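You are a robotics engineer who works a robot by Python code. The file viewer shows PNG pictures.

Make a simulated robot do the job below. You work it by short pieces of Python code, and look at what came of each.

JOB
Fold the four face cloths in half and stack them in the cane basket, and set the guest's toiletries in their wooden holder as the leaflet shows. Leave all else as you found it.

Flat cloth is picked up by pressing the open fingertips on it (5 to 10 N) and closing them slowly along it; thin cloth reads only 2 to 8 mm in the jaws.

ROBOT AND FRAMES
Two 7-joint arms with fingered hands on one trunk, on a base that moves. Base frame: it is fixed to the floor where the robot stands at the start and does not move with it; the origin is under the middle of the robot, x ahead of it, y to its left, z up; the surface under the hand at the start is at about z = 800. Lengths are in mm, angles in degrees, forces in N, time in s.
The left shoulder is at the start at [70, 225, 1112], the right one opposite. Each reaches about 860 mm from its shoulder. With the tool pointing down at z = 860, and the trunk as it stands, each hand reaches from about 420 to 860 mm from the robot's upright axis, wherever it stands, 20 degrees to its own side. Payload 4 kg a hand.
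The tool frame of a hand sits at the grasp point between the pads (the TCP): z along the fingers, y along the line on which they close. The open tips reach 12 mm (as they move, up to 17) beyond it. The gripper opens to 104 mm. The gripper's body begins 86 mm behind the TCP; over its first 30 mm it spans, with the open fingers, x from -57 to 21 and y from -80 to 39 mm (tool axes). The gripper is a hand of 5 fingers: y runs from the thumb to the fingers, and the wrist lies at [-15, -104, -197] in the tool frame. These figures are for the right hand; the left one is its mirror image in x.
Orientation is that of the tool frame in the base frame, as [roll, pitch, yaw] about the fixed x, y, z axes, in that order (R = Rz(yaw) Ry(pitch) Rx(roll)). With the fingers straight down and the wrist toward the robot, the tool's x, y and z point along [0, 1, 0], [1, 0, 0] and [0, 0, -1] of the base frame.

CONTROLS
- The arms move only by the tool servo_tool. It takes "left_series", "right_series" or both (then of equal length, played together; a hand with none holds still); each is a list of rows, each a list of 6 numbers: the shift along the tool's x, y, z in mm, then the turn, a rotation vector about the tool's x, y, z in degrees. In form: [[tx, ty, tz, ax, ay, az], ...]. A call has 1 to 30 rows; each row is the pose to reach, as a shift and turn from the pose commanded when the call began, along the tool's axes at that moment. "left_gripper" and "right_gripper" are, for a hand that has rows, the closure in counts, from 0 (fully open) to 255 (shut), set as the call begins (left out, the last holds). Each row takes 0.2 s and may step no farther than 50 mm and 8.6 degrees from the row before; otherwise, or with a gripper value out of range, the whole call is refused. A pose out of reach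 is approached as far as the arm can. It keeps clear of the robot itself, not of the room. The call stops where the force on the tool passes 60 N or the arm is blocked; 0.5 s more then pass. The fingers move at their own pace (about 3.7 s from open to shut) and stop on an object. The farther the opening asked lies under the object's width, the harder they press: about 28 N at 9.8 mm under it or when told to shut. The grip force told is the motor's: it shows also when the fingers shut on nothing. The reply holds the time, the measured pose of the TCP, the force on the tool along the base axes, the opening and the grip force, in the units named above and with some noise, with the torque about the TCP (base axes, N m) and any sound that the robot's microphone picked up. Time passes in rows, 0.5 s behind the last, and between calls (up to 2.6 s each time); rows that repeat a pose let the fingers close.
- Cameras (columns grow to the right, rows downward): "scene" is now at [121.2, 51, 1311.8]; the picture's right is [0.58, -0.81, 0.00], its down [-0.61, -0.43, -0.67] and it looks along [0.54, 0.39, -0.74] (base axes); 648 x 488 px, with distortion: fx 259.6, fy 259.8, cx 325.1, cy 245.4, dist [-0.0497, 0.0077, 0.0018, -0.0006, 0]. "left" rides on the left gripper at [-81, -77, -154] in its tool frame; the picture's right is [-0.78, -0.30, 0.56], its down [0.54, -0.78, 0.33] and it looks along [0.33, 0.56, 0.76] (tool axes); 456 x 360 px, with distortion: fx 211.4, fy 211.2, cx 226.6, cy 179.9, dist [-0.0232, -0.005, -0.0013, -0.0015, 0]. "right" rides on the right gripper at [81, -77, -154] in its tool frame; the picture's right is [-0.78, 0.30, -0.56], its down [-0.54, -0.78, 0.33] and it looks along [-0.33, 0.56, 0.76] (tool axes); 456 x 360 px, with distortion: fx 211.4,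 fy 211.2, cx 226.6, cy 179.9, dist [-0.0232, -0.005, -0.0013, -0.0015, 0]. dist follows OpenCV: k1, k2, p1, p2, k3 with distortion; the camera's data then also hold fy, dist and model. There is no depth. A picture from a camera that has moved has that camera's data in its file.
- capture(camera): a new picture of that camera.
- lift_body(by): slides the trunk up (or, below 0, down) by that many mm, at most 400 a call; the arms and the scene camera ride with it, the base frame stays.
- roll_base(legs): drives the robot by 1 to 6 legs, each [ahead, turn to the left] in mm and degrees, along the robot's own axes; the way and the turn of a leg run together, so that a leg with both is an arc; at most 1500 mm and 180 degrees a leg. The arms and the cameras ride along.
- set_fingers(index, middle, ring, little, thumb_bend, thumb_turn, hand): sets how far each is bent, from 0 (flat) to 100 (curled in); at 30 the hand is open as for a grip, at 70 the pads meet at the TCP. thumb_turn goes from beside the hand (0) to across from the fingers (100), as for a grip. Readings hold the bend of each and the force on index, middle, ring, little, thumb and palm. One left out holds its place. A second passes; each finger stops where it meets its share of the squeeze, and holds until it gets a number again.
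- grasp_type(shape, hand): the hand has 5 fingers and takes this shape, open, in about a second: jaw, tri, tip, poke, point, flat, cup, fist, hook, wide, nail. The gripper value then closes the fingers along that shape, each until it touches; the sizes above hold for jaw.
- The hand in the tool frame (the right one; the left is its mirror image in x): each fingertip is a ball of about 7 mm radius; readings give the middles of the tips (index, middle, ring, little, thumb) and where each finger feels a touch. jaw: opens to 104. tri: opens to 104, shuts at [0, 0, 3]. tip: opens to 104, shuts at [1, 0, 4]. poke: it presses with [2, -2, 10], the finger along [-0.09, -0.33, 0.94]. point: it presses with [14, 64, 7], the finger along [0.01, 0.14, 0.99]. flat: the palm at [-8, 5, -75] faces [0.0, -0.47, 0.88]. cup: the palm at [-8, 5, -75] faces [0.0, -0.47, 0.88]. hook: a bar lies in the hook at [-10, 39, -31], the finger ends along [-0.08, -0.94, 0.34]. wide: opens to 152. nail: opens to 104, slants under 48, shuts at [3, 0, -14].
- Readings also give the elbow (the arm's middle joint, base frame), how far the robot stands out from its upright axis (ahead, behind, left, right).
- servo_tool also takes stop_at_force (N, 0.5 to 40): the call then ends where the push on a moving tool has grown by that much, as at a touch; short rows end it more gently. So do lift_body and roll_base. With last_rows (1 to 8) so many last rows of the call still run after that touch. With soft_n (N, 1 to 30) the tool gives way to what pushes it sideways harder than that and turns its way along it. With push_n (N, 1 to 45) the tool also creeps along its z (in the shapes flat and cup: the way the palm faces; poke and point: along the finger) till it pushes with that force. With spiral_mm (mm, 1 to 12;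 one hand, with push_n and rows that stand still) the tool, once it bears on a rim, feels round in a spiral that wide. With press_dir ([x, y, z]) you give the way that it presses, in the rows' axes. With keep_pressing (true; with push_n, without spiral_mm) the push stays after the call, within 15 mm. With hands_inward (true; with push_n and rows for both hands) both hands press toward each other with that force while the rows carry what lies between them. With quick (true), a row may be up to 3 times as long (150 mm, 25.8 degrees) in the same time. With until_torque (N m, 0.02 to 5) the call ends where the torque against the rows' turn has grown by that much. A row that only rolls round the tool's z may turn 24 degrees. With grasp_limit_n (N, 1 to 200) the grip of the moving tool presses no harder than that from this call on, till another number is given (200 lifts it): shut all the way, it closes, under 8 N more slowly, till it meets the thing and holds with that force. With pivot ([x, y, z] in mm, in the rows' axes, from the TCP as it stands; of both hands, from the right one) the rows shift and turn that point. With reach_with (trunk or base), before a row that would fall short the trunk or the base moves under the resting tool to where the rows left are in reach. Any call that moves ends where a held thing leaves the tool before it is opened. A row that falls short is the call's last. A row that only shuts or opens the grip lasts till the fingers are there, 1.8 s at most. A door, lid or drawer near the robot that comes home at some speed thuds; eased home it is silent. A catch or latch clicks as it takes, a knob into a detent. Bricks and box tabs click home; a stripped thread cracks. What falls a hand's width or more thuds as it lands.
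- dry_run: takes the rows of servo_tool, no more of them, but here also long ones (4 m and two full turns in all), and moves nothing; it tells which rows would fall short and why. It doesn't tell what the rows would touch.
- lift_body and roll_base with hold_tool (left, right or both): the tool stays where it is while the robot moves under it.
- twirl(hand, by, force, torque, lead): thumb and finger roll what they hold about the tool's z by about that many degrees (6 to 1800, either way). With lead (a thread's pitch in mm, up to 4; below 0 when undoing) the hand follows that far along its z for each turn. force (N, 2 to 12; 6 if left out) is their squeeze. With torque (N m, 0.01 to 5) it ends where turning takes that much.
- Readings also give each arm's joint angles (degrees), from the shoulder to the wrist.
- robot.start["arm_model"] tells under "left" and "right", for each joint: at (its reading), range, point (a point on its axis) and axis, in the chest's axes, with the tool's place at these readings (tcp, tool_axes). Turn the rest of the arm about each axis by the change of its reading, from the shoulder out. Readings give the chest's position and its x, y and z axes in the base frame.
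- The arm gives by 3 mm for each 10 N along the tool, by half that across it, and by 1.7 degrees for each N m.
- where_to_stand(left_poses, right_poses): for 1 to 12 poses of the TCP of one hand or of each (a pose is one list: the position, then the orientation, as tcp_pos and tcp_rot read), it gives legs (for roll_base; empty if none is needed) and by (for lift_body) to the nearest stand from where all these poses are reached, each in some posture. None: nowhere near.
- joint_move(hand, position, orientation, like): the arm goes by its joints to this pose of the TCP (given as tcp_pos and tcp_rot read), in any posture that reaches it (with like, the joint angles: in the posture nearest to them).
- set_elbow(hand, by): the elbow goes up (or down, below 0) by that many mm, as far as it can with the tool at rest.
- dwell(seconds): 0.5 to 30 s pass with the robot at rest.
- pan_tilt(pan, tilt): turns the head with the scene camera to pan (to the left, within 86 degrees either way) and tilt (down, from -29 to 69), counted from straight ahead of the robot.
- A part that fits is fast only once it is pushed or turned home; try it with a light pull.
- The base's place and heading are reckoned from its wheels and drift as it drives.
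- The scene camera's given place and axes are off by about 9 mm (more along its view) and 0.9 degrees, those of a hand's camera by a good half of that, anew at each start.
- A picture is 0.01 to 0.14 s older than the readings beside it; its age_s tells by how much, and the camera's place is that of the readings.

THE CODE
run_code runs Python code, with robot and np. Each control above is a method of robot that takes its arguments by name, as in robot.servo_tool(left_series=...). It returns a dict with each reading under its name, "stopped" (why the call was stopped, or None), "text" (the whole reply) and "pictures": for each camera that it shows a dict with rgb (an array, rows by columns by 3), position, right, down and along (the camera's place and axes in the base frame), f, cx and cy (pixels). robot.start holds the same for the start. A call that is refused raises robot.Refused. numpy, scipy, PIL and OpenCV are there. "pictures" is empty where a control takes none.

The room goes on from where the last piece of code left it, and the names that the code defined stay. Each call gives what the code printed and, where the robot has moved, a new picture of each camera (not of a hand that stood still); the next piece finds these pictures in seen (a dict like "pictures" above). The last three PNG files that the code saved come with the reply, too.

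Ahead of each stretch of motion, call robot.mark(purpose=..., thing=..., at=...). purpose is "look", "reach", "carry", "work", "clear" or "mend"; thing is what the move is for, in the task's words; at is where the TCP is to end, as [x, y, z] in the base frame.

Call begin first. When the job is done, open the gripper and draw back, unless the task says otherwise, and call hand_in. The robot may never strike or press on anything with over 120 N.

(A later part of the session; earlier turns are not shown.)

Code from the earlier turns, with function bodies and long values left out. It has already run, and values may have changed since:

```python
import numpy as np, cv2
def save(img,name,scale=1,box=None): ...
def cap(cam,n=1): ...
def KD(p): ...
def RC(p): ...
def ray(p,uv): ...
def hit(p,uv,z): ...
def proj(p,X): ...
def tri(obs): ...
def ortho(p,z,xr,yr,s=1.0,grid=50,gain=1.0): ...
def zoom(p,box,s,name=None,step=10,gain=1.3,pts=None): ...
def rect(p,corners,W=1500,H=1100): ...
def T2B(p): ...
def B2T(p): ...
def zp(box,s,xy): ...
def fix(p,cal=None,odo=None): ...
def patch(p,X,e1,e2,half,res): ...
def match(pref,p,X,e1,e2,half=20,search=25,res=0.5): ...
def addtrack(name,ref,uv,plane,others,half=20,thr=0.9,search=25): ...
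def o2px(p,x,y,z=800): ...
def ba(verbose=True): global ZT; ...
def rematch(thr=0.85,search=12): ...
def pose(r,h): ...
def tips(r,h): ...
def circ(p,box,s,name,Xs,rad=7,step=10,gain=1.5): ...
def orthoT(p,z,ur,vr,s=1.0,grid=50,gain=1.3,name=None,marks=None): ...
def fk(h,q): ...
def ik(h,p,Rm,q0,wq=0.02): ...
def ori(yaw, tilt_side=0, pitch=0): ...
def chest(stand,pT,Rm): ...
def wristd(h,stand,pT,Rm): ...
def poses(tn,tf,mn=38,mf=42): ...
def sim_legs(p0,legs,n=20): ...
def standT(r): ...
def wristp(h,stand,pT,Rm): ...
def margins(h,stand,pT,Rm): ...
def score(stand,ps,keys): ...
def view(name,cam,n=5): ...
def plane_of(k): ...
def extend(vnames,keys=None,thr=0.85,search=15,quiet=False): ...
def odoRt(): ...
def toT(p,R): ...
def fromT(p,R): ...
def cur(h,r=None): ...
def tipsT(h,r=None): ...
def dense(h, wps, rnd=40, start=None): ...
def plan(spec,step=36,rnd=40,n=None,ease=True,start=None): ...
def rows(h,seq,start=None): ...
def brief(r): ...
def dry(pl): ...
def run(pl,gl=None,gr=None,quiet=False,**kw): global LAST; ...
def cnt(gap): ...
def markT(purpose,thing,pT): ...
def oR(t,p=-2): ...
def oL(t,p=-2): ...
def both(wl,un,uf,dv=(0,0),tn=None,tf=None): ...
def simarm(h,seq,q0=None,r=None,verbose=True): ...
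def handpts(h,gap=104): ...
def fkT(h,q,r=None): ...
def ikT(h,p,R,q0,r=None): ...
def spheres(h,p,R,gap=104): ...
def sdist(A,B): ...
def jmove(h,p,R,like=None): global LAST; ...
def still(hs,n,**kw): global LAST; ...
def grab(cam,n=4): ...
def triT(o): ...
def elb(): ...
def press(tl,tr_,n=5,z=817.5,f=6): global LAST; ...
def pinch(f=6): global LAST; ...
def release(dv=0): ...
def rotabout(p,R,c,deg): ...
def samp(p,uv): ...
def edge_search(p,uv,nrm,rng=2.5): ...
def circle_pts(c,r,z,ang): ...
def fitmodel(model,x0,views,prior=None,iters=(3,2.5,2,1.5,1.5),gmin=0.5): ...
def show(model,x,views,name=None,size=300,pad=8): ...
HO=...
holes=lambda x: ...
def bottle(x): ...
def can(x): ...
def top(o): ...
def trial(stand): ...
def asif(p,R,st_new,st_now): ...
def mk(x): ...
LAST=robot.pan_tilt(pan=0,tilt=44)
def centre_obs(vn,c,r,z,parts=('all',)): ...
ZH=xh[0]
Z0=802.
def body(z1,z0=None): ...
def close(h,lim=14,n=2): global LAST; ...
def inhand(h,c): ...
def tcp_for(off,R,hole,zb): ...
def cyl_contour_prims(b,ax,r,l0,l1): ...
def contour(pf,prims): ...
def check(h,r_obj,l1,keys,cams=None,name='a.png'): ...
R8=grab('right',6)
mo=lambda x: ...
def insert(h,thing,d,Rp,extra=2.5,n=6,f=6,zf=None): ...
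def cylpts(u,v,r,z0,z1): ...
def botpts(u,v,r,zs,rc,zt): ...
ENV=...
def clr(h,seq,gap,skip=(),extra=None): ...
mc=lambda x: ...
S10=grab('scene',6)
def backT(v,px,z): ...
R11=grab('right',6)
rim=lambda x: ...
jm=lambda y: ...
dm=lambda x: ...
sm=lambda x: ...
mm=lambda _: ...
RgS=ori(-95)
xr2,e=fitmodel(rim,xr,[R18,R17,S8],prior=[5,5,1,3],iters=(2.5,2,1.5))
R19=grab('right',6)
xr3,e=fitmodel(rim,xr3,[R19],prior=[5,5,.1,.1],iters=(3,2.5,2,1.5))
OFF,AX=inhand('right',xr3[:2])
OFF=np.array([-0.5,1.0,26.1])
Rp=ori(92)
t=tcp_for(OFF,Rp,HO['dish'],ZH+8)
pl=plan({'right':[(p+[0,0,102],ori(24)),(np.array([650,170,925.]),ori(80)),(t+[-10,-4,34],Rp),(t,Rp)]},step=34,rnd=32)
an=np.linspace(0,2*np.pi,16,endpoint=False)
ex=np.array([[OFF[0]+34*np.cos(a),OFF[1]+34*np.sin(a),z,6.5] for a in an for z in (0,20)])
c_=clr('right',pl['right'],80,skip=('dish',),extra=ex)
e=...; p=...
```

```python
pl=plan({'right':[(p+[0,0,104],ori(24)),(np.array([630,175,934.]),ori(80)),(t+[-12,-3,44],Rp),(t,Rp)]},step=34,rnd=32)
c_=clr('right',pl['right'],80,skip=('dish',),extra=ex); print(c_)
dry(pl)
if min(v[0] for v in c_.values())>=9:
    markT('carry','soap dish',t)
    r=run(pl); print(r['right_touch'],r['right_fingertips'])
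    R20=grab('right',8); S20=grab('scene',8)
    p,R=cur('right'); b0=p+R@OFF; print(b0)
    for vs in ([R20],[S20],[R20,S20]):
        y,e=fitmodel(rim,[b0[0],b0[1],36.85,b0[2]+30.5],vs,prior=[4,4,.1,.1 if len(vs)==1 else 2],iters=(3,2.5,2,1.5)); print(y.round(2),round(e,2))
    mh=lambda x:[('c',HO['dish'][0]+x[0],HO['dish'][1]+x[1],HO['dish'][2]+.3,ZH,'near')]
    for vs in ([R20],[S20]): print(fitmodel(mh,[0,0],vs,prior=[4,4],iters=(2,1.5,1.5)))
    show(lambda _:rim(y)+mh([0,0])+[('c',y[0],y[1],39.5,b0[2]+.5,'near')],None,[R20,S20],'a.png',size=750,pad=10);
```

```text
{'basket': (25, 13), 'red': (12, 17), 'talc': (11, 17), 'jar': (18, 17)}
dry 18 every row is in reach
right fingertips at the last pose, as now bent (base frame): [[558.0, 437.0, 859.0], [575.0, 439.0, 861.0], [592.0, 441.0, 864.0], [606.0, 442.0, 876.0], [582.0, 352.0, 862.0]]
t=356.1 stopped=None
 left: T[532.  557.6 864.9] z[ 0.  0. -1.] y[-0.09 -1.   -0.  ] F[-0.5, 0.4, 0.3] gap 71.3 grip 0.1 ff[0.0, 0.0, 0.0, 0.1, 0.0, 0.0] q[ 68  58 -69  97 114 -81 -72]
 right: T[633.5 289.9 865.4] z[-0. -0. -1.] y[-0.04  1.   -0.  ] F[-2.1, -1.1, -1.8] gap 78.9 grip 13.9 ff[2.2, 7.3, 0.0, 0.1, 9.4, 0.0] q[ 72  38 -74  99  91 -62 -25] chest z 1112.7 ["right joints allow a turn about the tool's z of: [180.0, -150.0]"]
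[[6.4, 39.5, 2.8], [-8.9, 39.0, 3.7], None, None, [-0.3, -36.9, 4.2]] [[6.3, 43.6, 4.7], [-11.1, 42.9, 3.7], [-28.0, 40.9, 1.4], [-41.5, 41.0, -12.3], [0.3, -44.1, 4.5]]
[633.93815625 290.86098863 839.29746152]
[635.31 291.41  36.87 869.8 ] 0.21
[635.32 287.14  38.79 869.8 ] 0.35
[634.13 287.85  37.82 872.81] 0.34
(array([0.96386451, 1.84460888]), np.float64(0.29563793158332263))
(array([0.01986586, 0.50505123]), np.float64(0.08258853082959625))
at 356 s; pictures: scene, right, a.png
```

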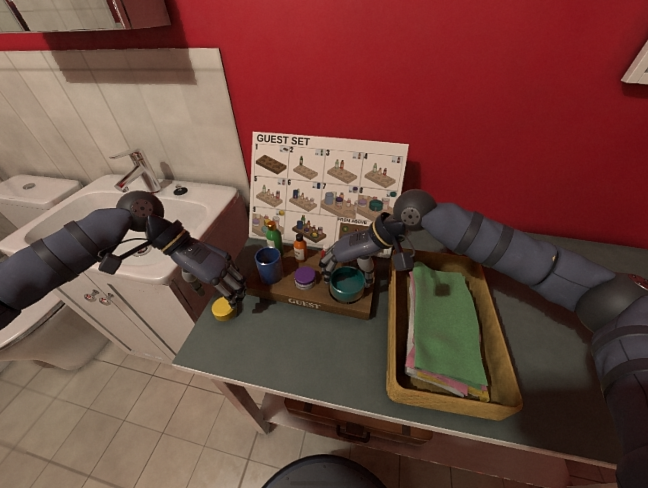

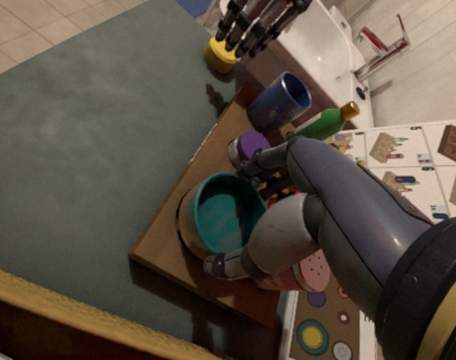

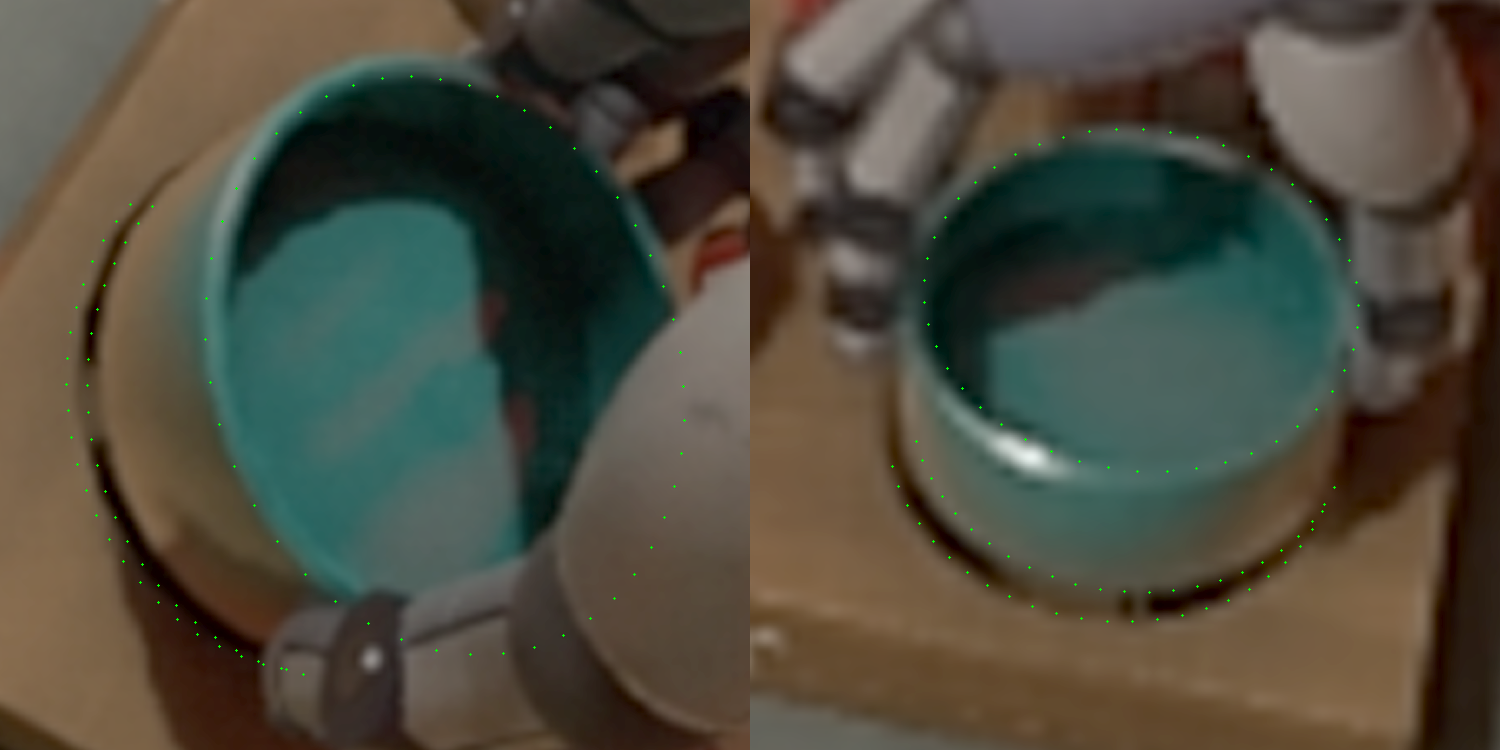

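```python
bm=lambda x:[('c',x[0],x[1],x[2],x[3],'near')]
for vs in ([R20],[S20],[R20,S20]):
    y,e=fitmodel(bm,[635,291.3,39.3,b0[2]+.7],vs,prior=[4,4,.1 if len(vs)==1 else 1,.1],iters=(1.5,1.2,1)); 
    h_,e2=fitmodel(bm,[*HO['dish'][:2]+[.3,.8],41.1,ZH],vs,prior=[4,4,.1 if len(vs)==1 else 1,.1],iters=(1.5,1.2,1)); print([v['cam'] for v in vs],y.round(2),round(e,2),h_.round(2),round(e2,2),'err',(y-h_)[:2].round(2))
show(lambda _:bm(y)+bm(h_)+rim([y[0],y[1],36.85,b0[2]+30.5]),None,[R20,S20],'a.png',size=750,pad=6);
```

```text
['right'] [634.16 290.08  39.32 840.  ] 0.13 [635.56 292.46  41.09 831.68] 0.27 err [-1.4  -2.38]
['scene'] [633.03 290.07  39.31 840.  ] 0.13 [634.56 291.33  41.1  831.68] 0.08 err [-1.54 -1.27]
['right', 'scene'] [634.44 290.48  39.77 839.98] 0.19 [634.89 292.22  40.59 831.66] 0.27 err [-0.46 -1.75]
at 356 s; pictures: a.png
```

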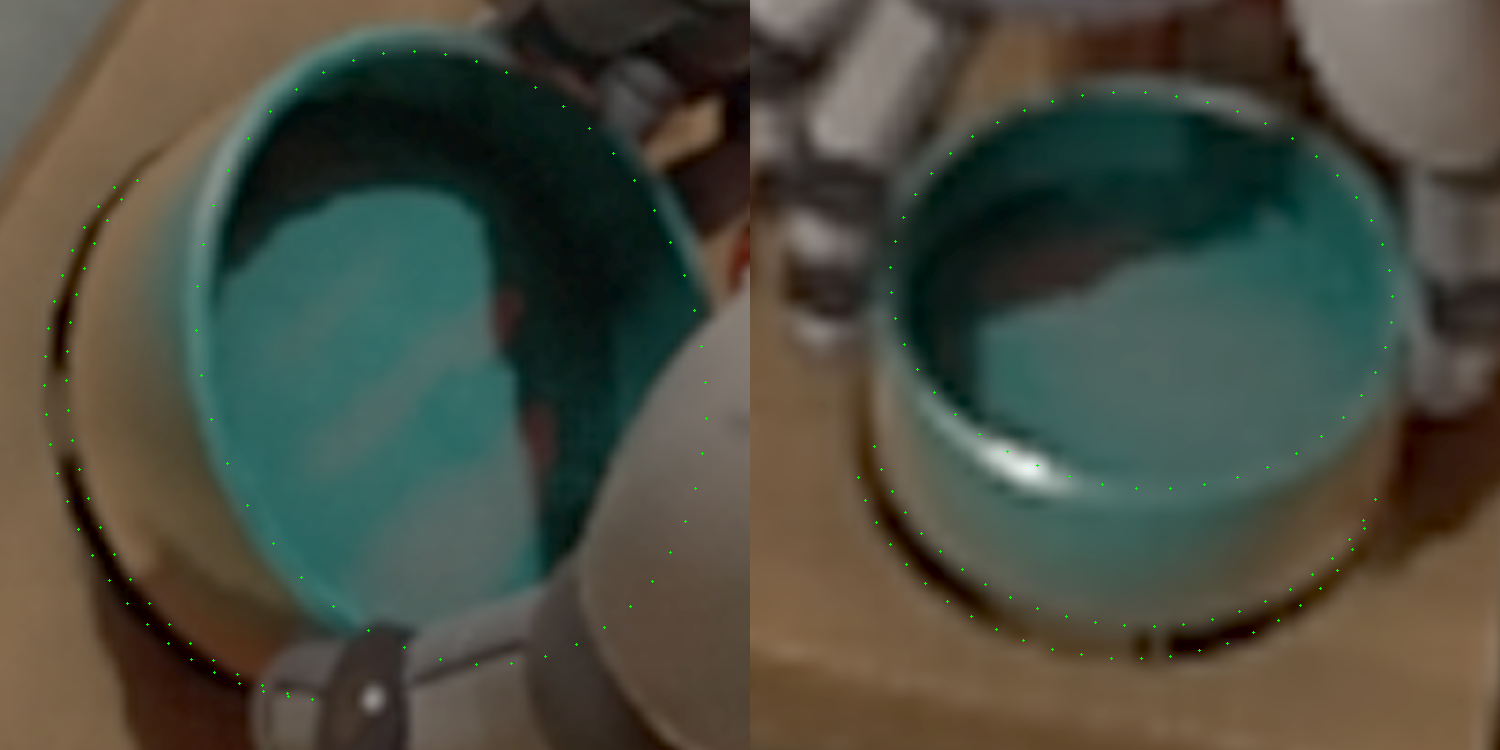

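```python
b=insert('right','soap dish',(0.3,1.1),Rp,extra=1.0,zf=816.5,n=6)
print(tipsT('right').round(1),LAST['right_touch'])
```

```text
t=357.6 stopped=None
 left: T[531.8 557.3 865.3] z[ 0.  0. -1.] y[-0.09 -1.   -0.  ] F[-0.7, 0.4, 0.3] gap 71.3 grip 0.1 ff[0.1, 0.0, 0.1, 0.1, 0.1, 0.0] q[ 68  58 -69  97 114 -81 -72]
 right: T[633.5 290.9 844. ] z[-0.  0. -1.] y[-0.04  1.    0.  ] F[-0.1, -0.4, 2.6] gap 79.8 grip 14.2 ff[6.1, 7.5, 0.1, 0.1, 9.5, 0.0] q[ 71  38 -76  98  90 -59 -26] chest z 1112.6 ["right joints allow a turn about the tool's z of: [180.0, -150.0]"]
bottom [634.  292.  817.9]
[[625.6 335.5 837.7]
 [642.9 334.2 840.4]
 [659.9 332.9 842.7]
 [674.5 334.8 855.7]
 [634.9 246.8 839.3]] [[8.4, 45.7, 6.5], [-8.7, 39.1, 3.5], None, None, [0.3, -37.0, 4.0]]
at 358 s; pictures: scene, right
```

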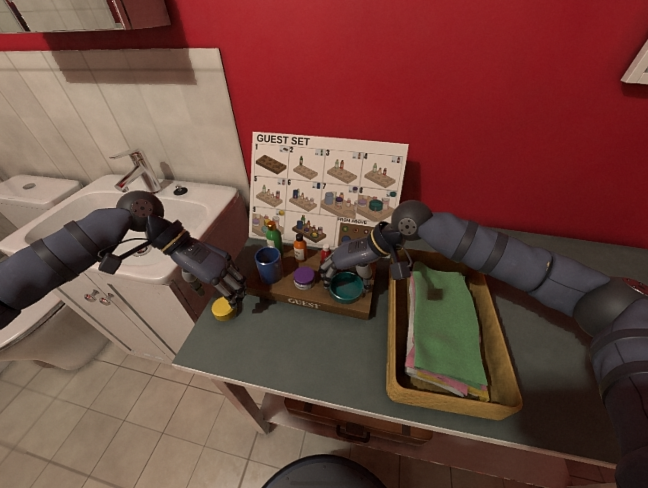

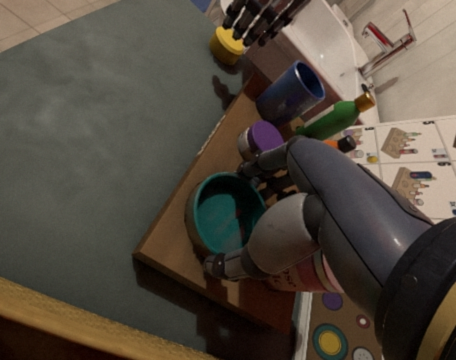

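```python
p,R=cur('right')
markT('clear','soap dish',p+[0,0,2])
r=run({'right':[(p+[0,0,2],R)]*2},gr=cnt(93))
print(tipsT('right').round(1))
R21=grab('right',8); S21=grab('scene',8)
show(lambda _:rim([*HO['dish'][:2]+[0,.5],36.85,811.7+30.5]),None,[R21,S21],'a.png',size=750,pad=14);
```

```text
t=358.7 stopped=None
 left: T[531.8 557.4 865.1] z[ 0.  0. -1.] y[-0.09 -1.   -0.  ] F[-1.0, 0.3, 0.3] gap 71.3 grip 0.0 ff[0.0, 0.0, 0.0, 0.0, 0.0, 0.0] q[ 68  58 -69  97 114 -81 -72]
 right: T[633.7 290.4 844. ] z[-0.  0. -1.] y[-0.04  1.    0.  ] F[-0.4, 0.0, 0.9] gap 91.3 grip 0.1 ff[0.0, 0.7, 0.0, 0.0, 0.0, 0.0] q[ 71  38 -76  98  90 -60 -26] chest z 1112.5 ["right joints allow a turn about the tool's z of: [180.0, -150.0]"]
[[625.5 342.  838.7]
 [643.  342.5 840.4]
 [660.1 340.7 842.9]
 [674.2 339.9 857.7]
 [635.5 239.4 840.8]]
at 359 s; pictures: scene, right, a.png
```

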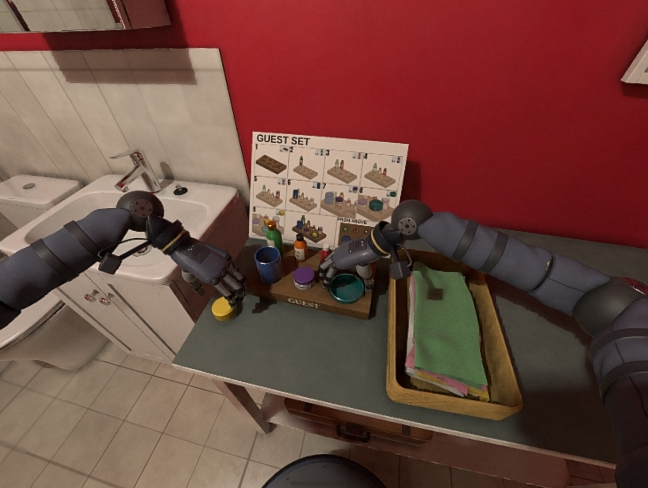

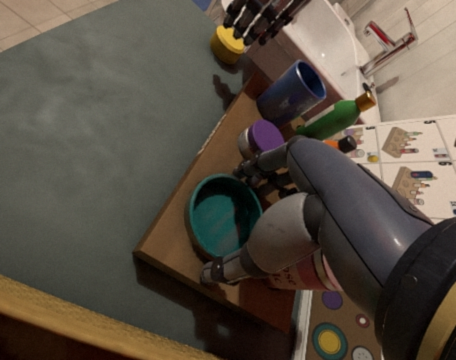

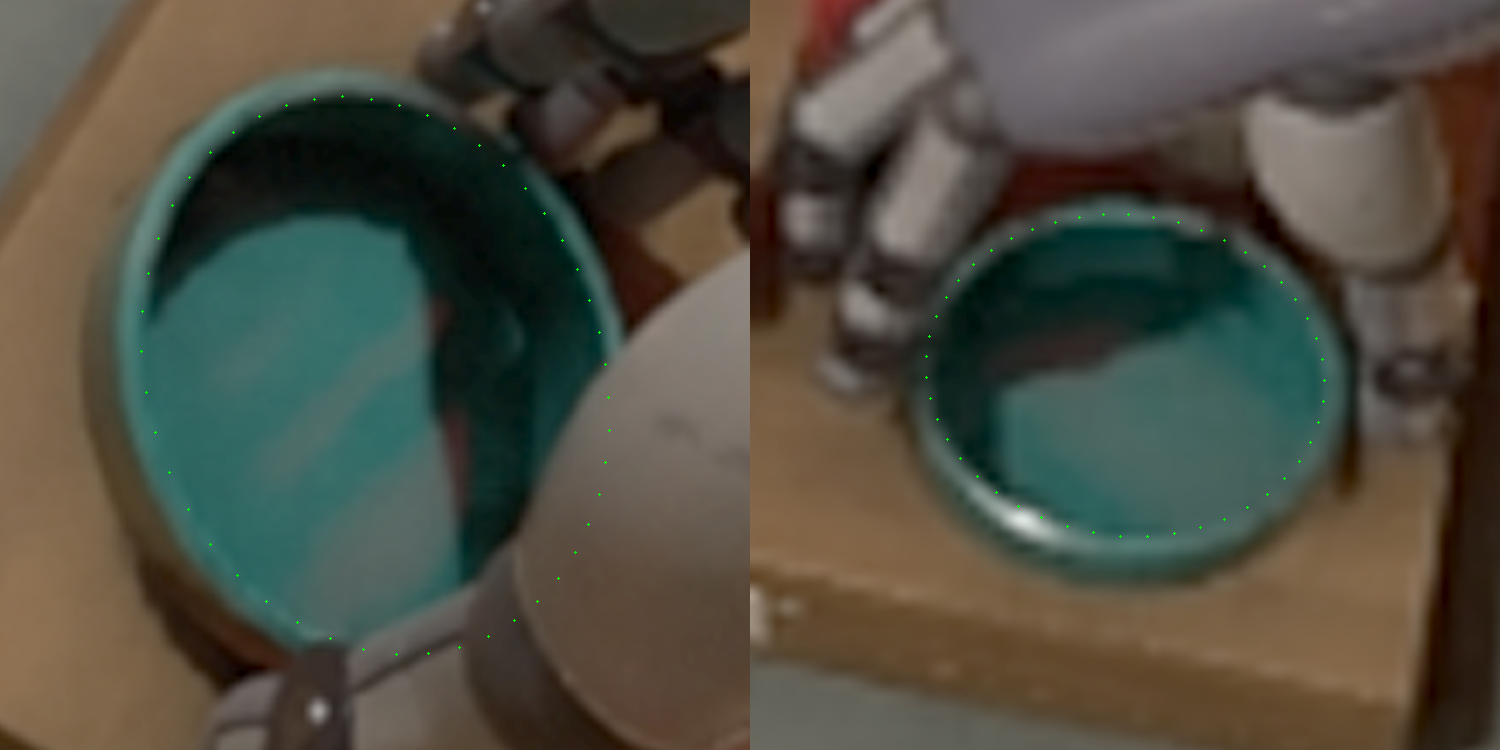

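```python
L22=grab('left',8)
sm=lambda x:[('c',x[0],x[1],x[2],x[3],'all'),('c',x[0],x[1],x[4],Z0+1,'near')]
xs,e=fitmodel(sm,[534.4,557,25.5,826,25],[L22,S10,R11,R8],prior=[5,5,1.5,3,1.5]); print(xs,e)
print(fitmodel(sm,xs,[L22],prior=[5,5,.1,.1,.1]))
show(lambda x:sm(x)+[('c',x[0],x[1],x[2]-3,x[3]+3.5,'all')],xs,[L22,S10,R11],'a.png',size=520,pad=6)
ENV['dish']=cylpts(*HO['dish'][:2],40,Z0,842)
for yw in (-100,-110,-120,-133,-145,-160):
    Rp_=ori(yw); t=np.r_[HO['dish'][:2],852]-Rp_@np.array([2.3,0,0])
    print(yw,clr('left',[(t+[0,0,dz],Rp_) for dz in (0,20,40)],60,skip=('dish',)), robot.dry_run(left_series=rows('left',[(np.array([530,400,920.]),ori(-110)),(t+[0,0,40],Rp_),(t,Rp_)]))['text'].split('\n')[0])
```

```text
[534.66585363 557.36088783  26.1135934  826.80878466  25.45154192] 0.2973804670447074
(array([534.41372727, 557.35993357,  26.06618263, 826.79610682,  25.45515752]), np.float64(0.19898405293338423))
-100 {'talc': (14, 0), 'jar': (24, 0)} every row is in reach
-110 {'basket': (43, 0), 'red': (40, 0), 'talc': (23, 0), 'jar': (26, 0)} every row is in reach
-120 {'basket': (40, 0), 'red': (35, 0), 'talc': (25, 0), 'jar': (30, 0)} every row is in reach
-133 {'basket': (38, 0), 'red': (30, 0), 'talc': (27, 0), 'jar': (37, 0)} every row is in reach
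-145 {'basket': (38, 0), 'red': (29, 0), 'talc': (17, 0), 'jar': (44, 0)} every row is in reach
-160 {'basket': (42, 0), 'red': (33, 0), 'talc': (5, 0)} every row is in reach
at 359 s; pictures: scene, a.png
```

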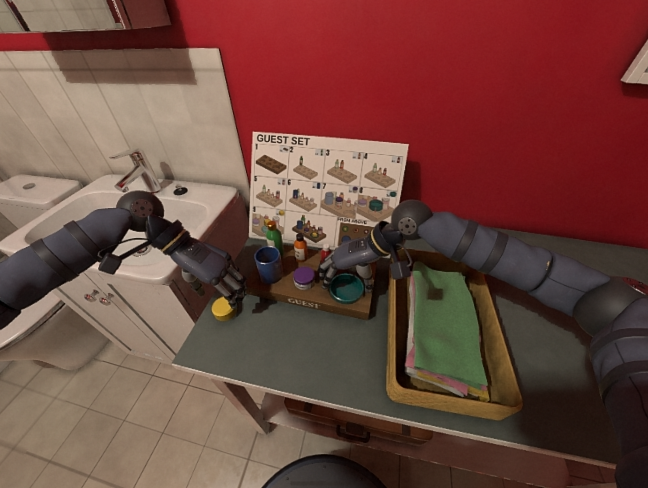

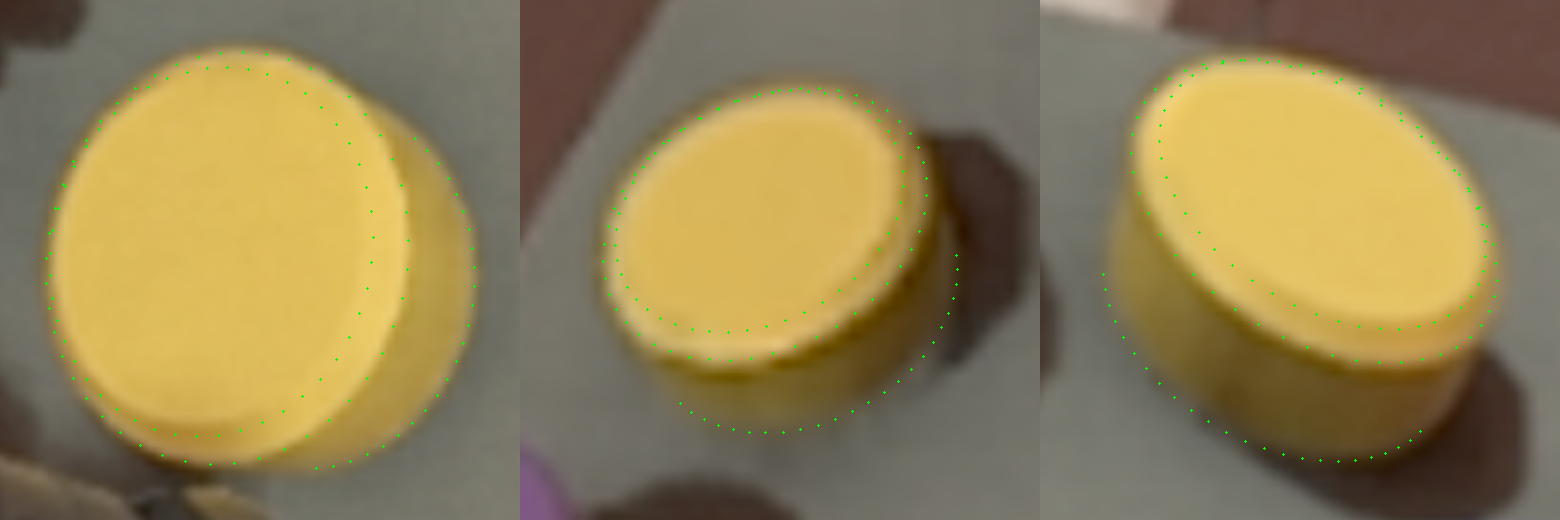

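```python
cS=np.array([534.5,557.4])
p,R=cur('right'); pL,RL=cur('left')
g=np.r_[cS,826.3]-RgS@np.array([2.3,-0.6,0.])
park=np.array([500,-70,990.])
pl=plan({'right':[(p+[-4,0,85],R),(np.array([580,170,965.]),ori(80)),(park,ori(55))],
         'left':[(pL+(g-pL)*[.6,.6,.15],RgS),(pL+(g-pL)*[1,1,.5],RgS),(g,RgS)]},step=40,rnd=30)
dry(pl); c_=clr('right',pl['right'],92); print(c_,clr('left',pl['left'],71))
markT('reach','soap',g)
r=run(pl)
if not r['stopped']:
    L23=grab('left',6); xs2,e=fitmodel(sm,xs,[L23],prior=[5,5,.1,.1,.1]); print(xs2,e); print(tipsT('left').round(1))
```

```text
dry 14 every row is in reach
left fingertips at the last pose, as now bent (base frame): [[424.0, 598.0, 823.0], [441.0, 600.0, 823.0], [457.0, 600.0, 827.0], [472.0, 604.0, 839.0], [423.0, 683.0, 824.0]]
right fingertips at the last pose, as now bent (base frame): [[519.0, 68.0, 985.0], [534.0, 60.0, 986.0], [549.0, 51.0, 989.0], [561.0, 44.0, 1004.0], [481.0, -28.0, 986.0]]
{'basket': (39, 0), 'red': (11, 0), 'talc': (33, 0), 'jar': (11, 0), 'dish': (11, 0)} {'cup': (35, 7), 'soap': (7, 10)}
t=362.0 stopped=None
 left: T[531.9 556.5 826.8] z[-0.01 -0.   -1.  ] y[-0.09 -1.    0.  ] F[-1.0, 1.1, 1.3] gap 71.3 grip 0.2 ff[0.0, 0.0, 0.0, 0.1, 0.0, 0.1] q[ 64  57 -70  95 112 -78 -75]
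 right: T[497.6 -69.3 990.9] z[ 0.  0. -1.] y[0.57 0.82 0.  ] F[-0.6, -0.2, 0.5] gap 94.5 grip 0.0 ff[0.0, 0.0, 0.0, 0.1, 0.1, 0.0] q[ 81 117 -68 132 120 -65 -30] chest z 1113.2 ["left joints allow a turn about the tool's z of: [120.0, -210.0]", "right joints allow a turn about the tool's z of: [30.0, -100.0]"]
[534.45411714 556.70719466  26.14744056 826.82756661  25.52384188] 0.10843724668149228
[[521.9 515.1 822.8]
 [538.7 513.5 823.2]
 [555.6 510.8 826.3]
 [570.1 511.2 838.5]
 [535.6 599.5 824. ]]
at 362 s; pictures: scene, right, left
```

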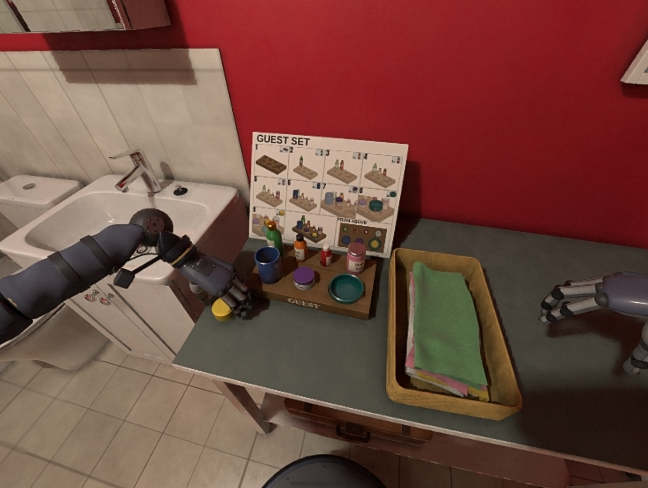

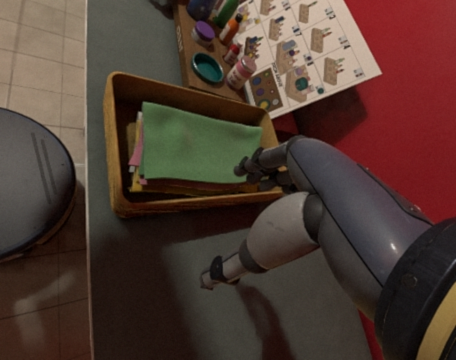

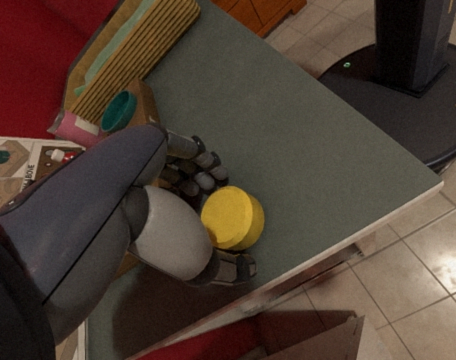

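```python
close('left',10,n=2)
print(LAST['left_touch'])
L24=grab('left',6); xs3,e=fitmodel(sm,xs2,[L24],prior=[5,5,.1,.1,.1]); print(xs3,e)
OFF,AX=inhand('left',xs3[:2]); print(OFF)
```

```text
t=363.7 stopped=None
 left: T[532.  556.7 826.9] z[-0.01 -0.   -1.  ] y[-0.09 -1.    0.  ] F[-1.2, 0.8, 1.2] gap 43.8 grip 9.8 ff[4.6, 4.4, 0.0, 0.0, 8.8, 0.1] q[ 64  57 -70  95 112 -78 -75]
 right: T[497.9 -68.7 990.7] z[ 0. -0. -1.] y[0.58 0.81 0.  ] F[-0.9, -0.4, 0.5] gap 94.5 grip 0.1 ff[0.1, 0.0, 0.0, 0.0, 0.1, 0.0] q[ 81 117 -68 132 120 -65 -29] chest z 1113.2 ["left joints allow a turn about the tool's z of: [120.0, -210.0]"]
[[-5.8, 27.3, 4.2], [11.2, 26.9, 4.1], [26.8, 20.8, 0.0], [42.9, 43.2, -11.9], [-1.8, -33.5, 3.0]]
[[-4.8, 23.0, 3.2], [11.1, 22.0, 4.8], None, None, [-0.3, -27.8, 3.1]]
[534.40725012 558.17588504  25.95445339 826.82273093  25.53619882] 0.1408066315310132
[ 2.43075341 -1.73790033 24.88461851]
at 364 s; pictures: scene, left
```

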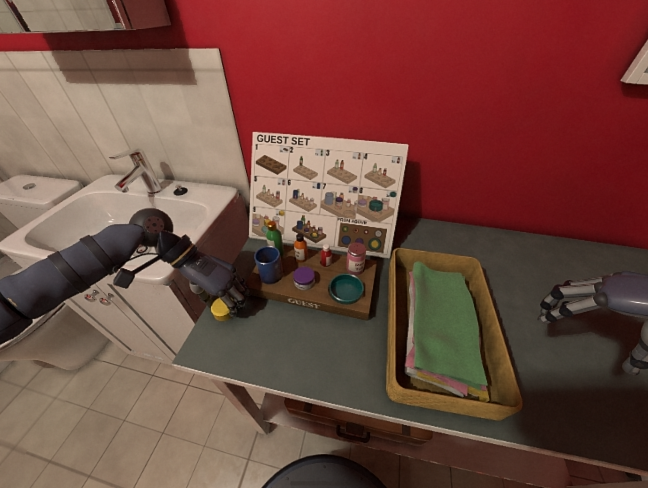

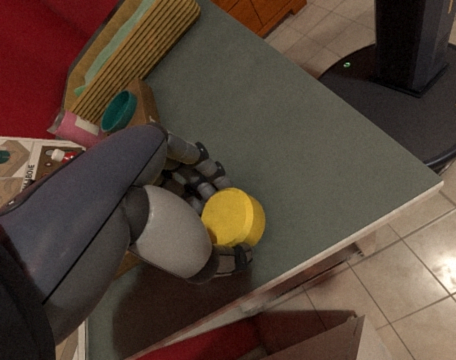

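```python
p,R=cur('left'); Rp=ori(-118)
t=tcp_for(OFF,Rp,HO['dish'][:2]+[0.3,0.4],832.)
pl=plan({'left':[(p+[-4,-6,62],R),(np.array([540,370,900.]),ori(-108)),(t+[-4,2,34],Rp),(t,Rp)]},step=34,rnd=30)
ex=np.array([[OFF[0]+18*np.cos(a),OFF[1]+18*np.sin(a),z,8] for a in an for z in (4,17)])
c_=clr('left',pl['left'],54,skip=('soap',),extra=ex); print(c_,t)
dry(pl)
if min(v[0] for k,v in c_.items() if k!='dish')>=12:
    markT('carry','soap',t)
    r=run(pl); print(tipsT('left').round(1),r['left_touch'])
    L25=grab('left',6); S25=grab('scene',6)
    p,R=cur('left'); b0=p+R@OFF; print(b0)
    show(lambda _:rim([*HO['dish'][:2]+[0,.5],36.85,842.2])+rim([b0[0],b0[1],26,b0[2]+24.8]),None,[L25,S25],'a.png',size=750,pad=14)
```

```text
{'basket': (42, 13), 'red': (39, 13), 'talc': (25, 13), 'cup': (32, 3), 'jar': (31, 10), 'dish': (-5, 13)} [631.91715614 290.81239271 856.88461851]
dry 14 every row is in reach
left fingertips at the last pose, as now bent (base frame): [[558.0, 373.0, 853.0], [575.0, 368.0, 853.0], [592.0, 369.0, 857.0], [600.0, 343.0, 869.0], [581.0, 429.0, 854.0]]
t=366.9 stopped=None
 left: T[632.5 291.2 856.5] z[ 0.  0. -1.] y[-0.46 -0.89 -0.  ] F[-0.3, 0.7, 1.1] gap 42.9 grip 9.9 ff[4.9, 4.7, 0.0, 0.1, 10.3, 0.0] q[ 76   9 -76  65 108 -85 -76]
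 right: T[498.1 -69.3 990.3] z[ 0. -0. -1.] y[0.58 0.81 0.  ] F[-0.4, -0.6, 0.7] gap 94.5 grip 0.1 ff[0.0, 0.0, 0.0, 0.0, 0.0, 0.1] q[ 81 117 -68 132 120 -65 -29] chest z 1113.2 ["left joints allow a turn about the tool's z of: [90.0, -240.0]"]
[[614.7 269.7 852.3]
 [630.  262.2 852.4]
 [646.6 260.3 856.5]
 [650.4 233.  868.3]
 [647.2 320.6 853.9]] [[-5.7, 21.4, 4.2], [10.0, 22.1, 3.3], None, None, [0.4, -29.4, 4.4]]
[635.5121781  291.63090451 831.6184526 ]
at 367 s; pictures: scene, left, a.png
```

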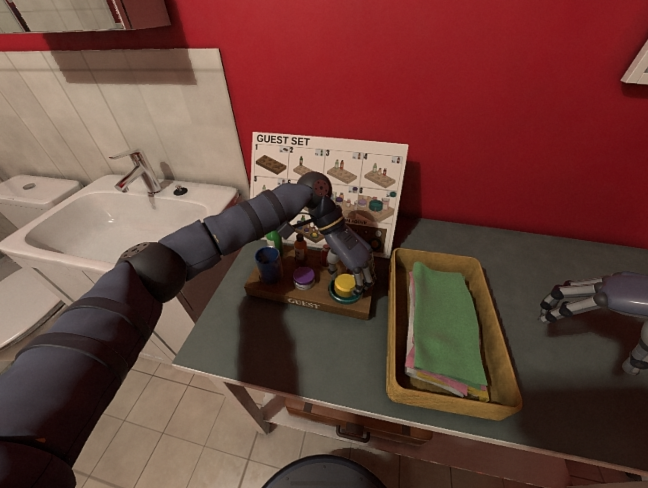

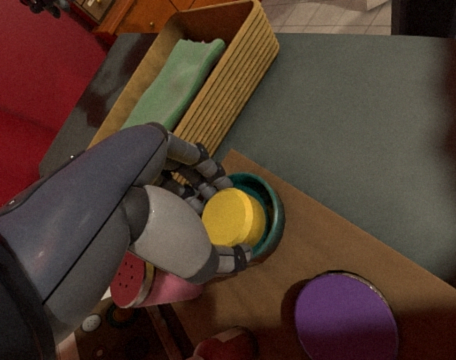

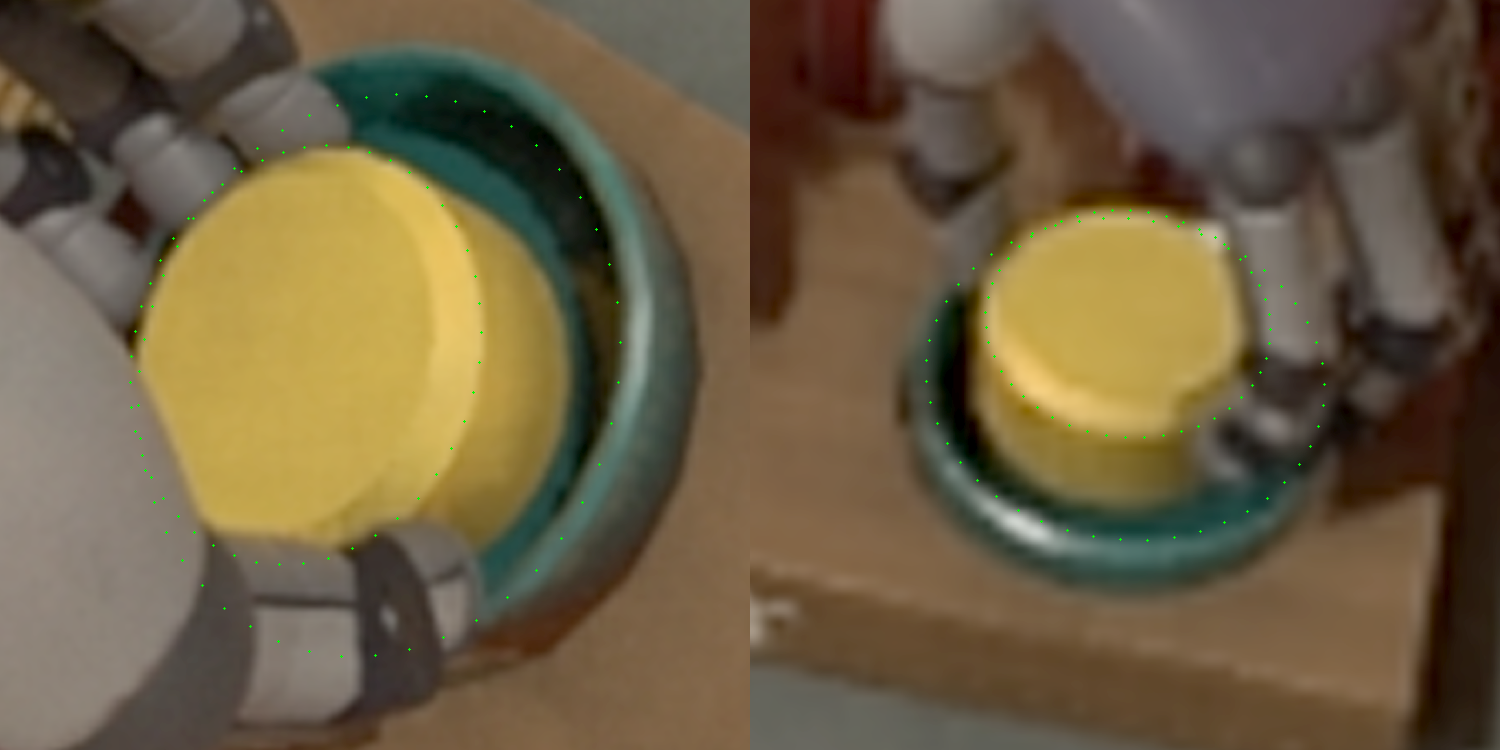

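```python
p,R=cur('left'); t2=p+[-1.4,-0.6,-4.5]
markT('carry','soap',t2)
r=run({'left':[(t2,R)]})
print(tipsT('left').round(1),r['left_touch'])
p,R=cur('left')
markT('clear','soap',p)
r=run({'left':[(p,R)]*2},gl=cnt(59))
print(tipsT('left').round(1),r['left_touch'])
```

```text
t=367.5 stopped=None
 left: T[631.5 291.1 856. ] z[ 0.    0.01 -1.  ] y[-0.46 -0.89 -0.01] F[0.7, 1.3, 8.8] gap 42.9 grip 10.3 ff[4.6, 4.5, 0.0, 0.1, 16.7, 0.0] q[ 76   9 -76  66 107 -85 -76]
 right: T[497.3 -69.1 990.6] z[ 0. -0. -1.] y[0.58 0.81 0.  ] F[-0.1, -0.6, 0.8] gap 94.5 grip 0.0 ff[0.0, 0.0, 0.0, 0.0, 0.1, 0.0] q[ 81 117 -68 132 120 -65 -29] chest z 1113.3 ["left joints allow a turn about the tool's z of: [90.0, -230.0]"]
[[613.7 269.6 851.6]
 [629.  262.1 851.7]
 [645.6 260.2 855.9]
 [649.5 232.8 867.7]
 [647.6 320.7 853.6]] [[-5.4, 22.2, 4.1], [9.5, 22.2, 3.5], None, None, [0.0, -33.1, 6.9]]
t=369.8 stopped=None
 left: T[633.  292.4 856.3] z[ 0.01  0.   -1.  ] y[-0.46 -0.89 -0.01] F[1.0, 3.1, 2.0] gap 59.2 grip 0.0 ff[2.4, 2.0, 0.0, 0.0, 0.1, 0.0] q[ 76   9 -76  66 107 -85 -76]
 right: T[498.2 -68.5 990.5] z[ 0. -0. -1.] y[0.58 0.81 0.  ] F[-0.5, -0.8, 0.8] gap 94.5 grip 0.0 ff[0.1, 0.0, 0.0, 0.1, 0.0, 0.0] q[ 81 117 -68 132 120 -65 -29] chest z 1113.2 ["left joints allow a turn about the tool's z of: [90.0, -240.0]"]
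[[611.1 263.9 851.5]
 [626.7 255.4 853.4]
 [639.9 247.  855.7]
 [653.1 244.2 866.3]
 [649.9 325.9 854. ]] [[-10.6, 37.2, 10.8], [14.7, 36.3, 11.2], None, None, None]
at 370 s; pictures: scene, left
```

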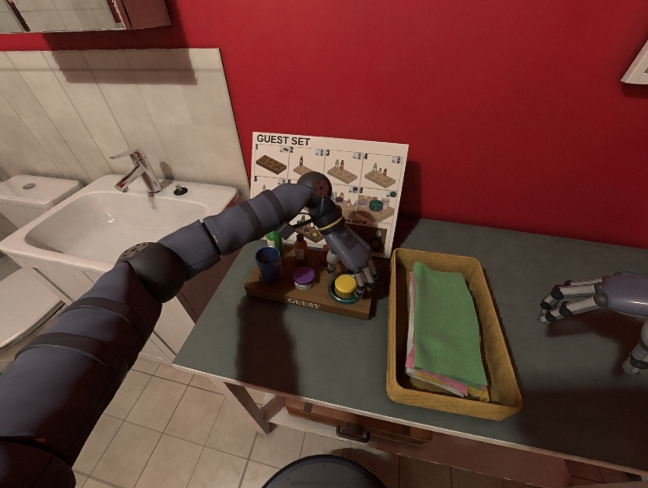

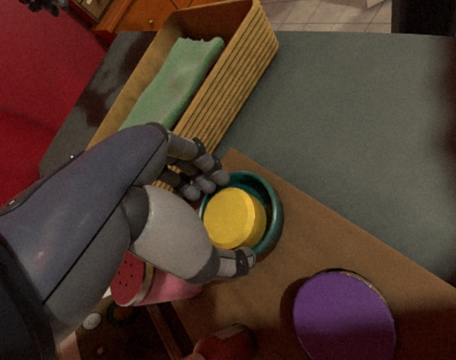

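```python
p,R=cur('left')
ENV['soap']=cylpts(*HO['dish'][:2],26,Z0+20,857)
parkL=np.array([450,560,1000.])
pl=plan({'left':[(p+[-2,0,88],R),(np.array([540,400,985.]),ori(-100)),(parkL,ori(-80))]},step=40,rnd=30)
dry(pl); print(clr('left',pl['left'],104,skip=('dish','soap')))
markT('clear','soap',parkL)
r=run(pl,gl=0)
L26=grab('left',8); S26=grab('scene',8); R26=grab('right',8)
zoom(S26,(230,200,400,330),8,'a.png')
zoom(S26,(370,235,540,430),6,'b.png')
```

```text
dry 12 every row is in reach
left fingertips at the last pose, as now bent (base frame): [[352.0, 594.0, 992.0], [368.0, 599.0, 993.0], [384.0, 604.0, 996.0], [396.0, 611.0, 1005.0], [332.0, 665.0, 992.0]]
{'basket': (25, 0), 'red': (27, 0), 'jar': (20, 0)}
t=372.7 stopped=None
 left: T[450.8 559.7 995.8] z[-0.   -0.01 -1.  ] y[ 0.17 -0.99  0.01] F[-1.3, -0.1, -0.3] gap 97.1 grip 0.1 ff[0.1, 0.0, 0.1, 0.0, 0.0, 0.1] q[ 74  74 -57 117 122 -83 -47]
 right: T[498.1 -68.9 990.3] z[ 0. -0. -1.] y[0.58 0.81 0.  ] F[-0.7, -1.2, 0.1] gap 94.5 grip 0.0 ff[0.0, 0.0, 0.1, 0.0, 0.0, 0.0] q[ 81 117 -68 132 120 -65 -29] chest z 1113.5 ["left joints allow a turn about the tool's z of: [150.0, -80.0]"]
at 385 s; pictures: scene, left, a.png, b.png
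```

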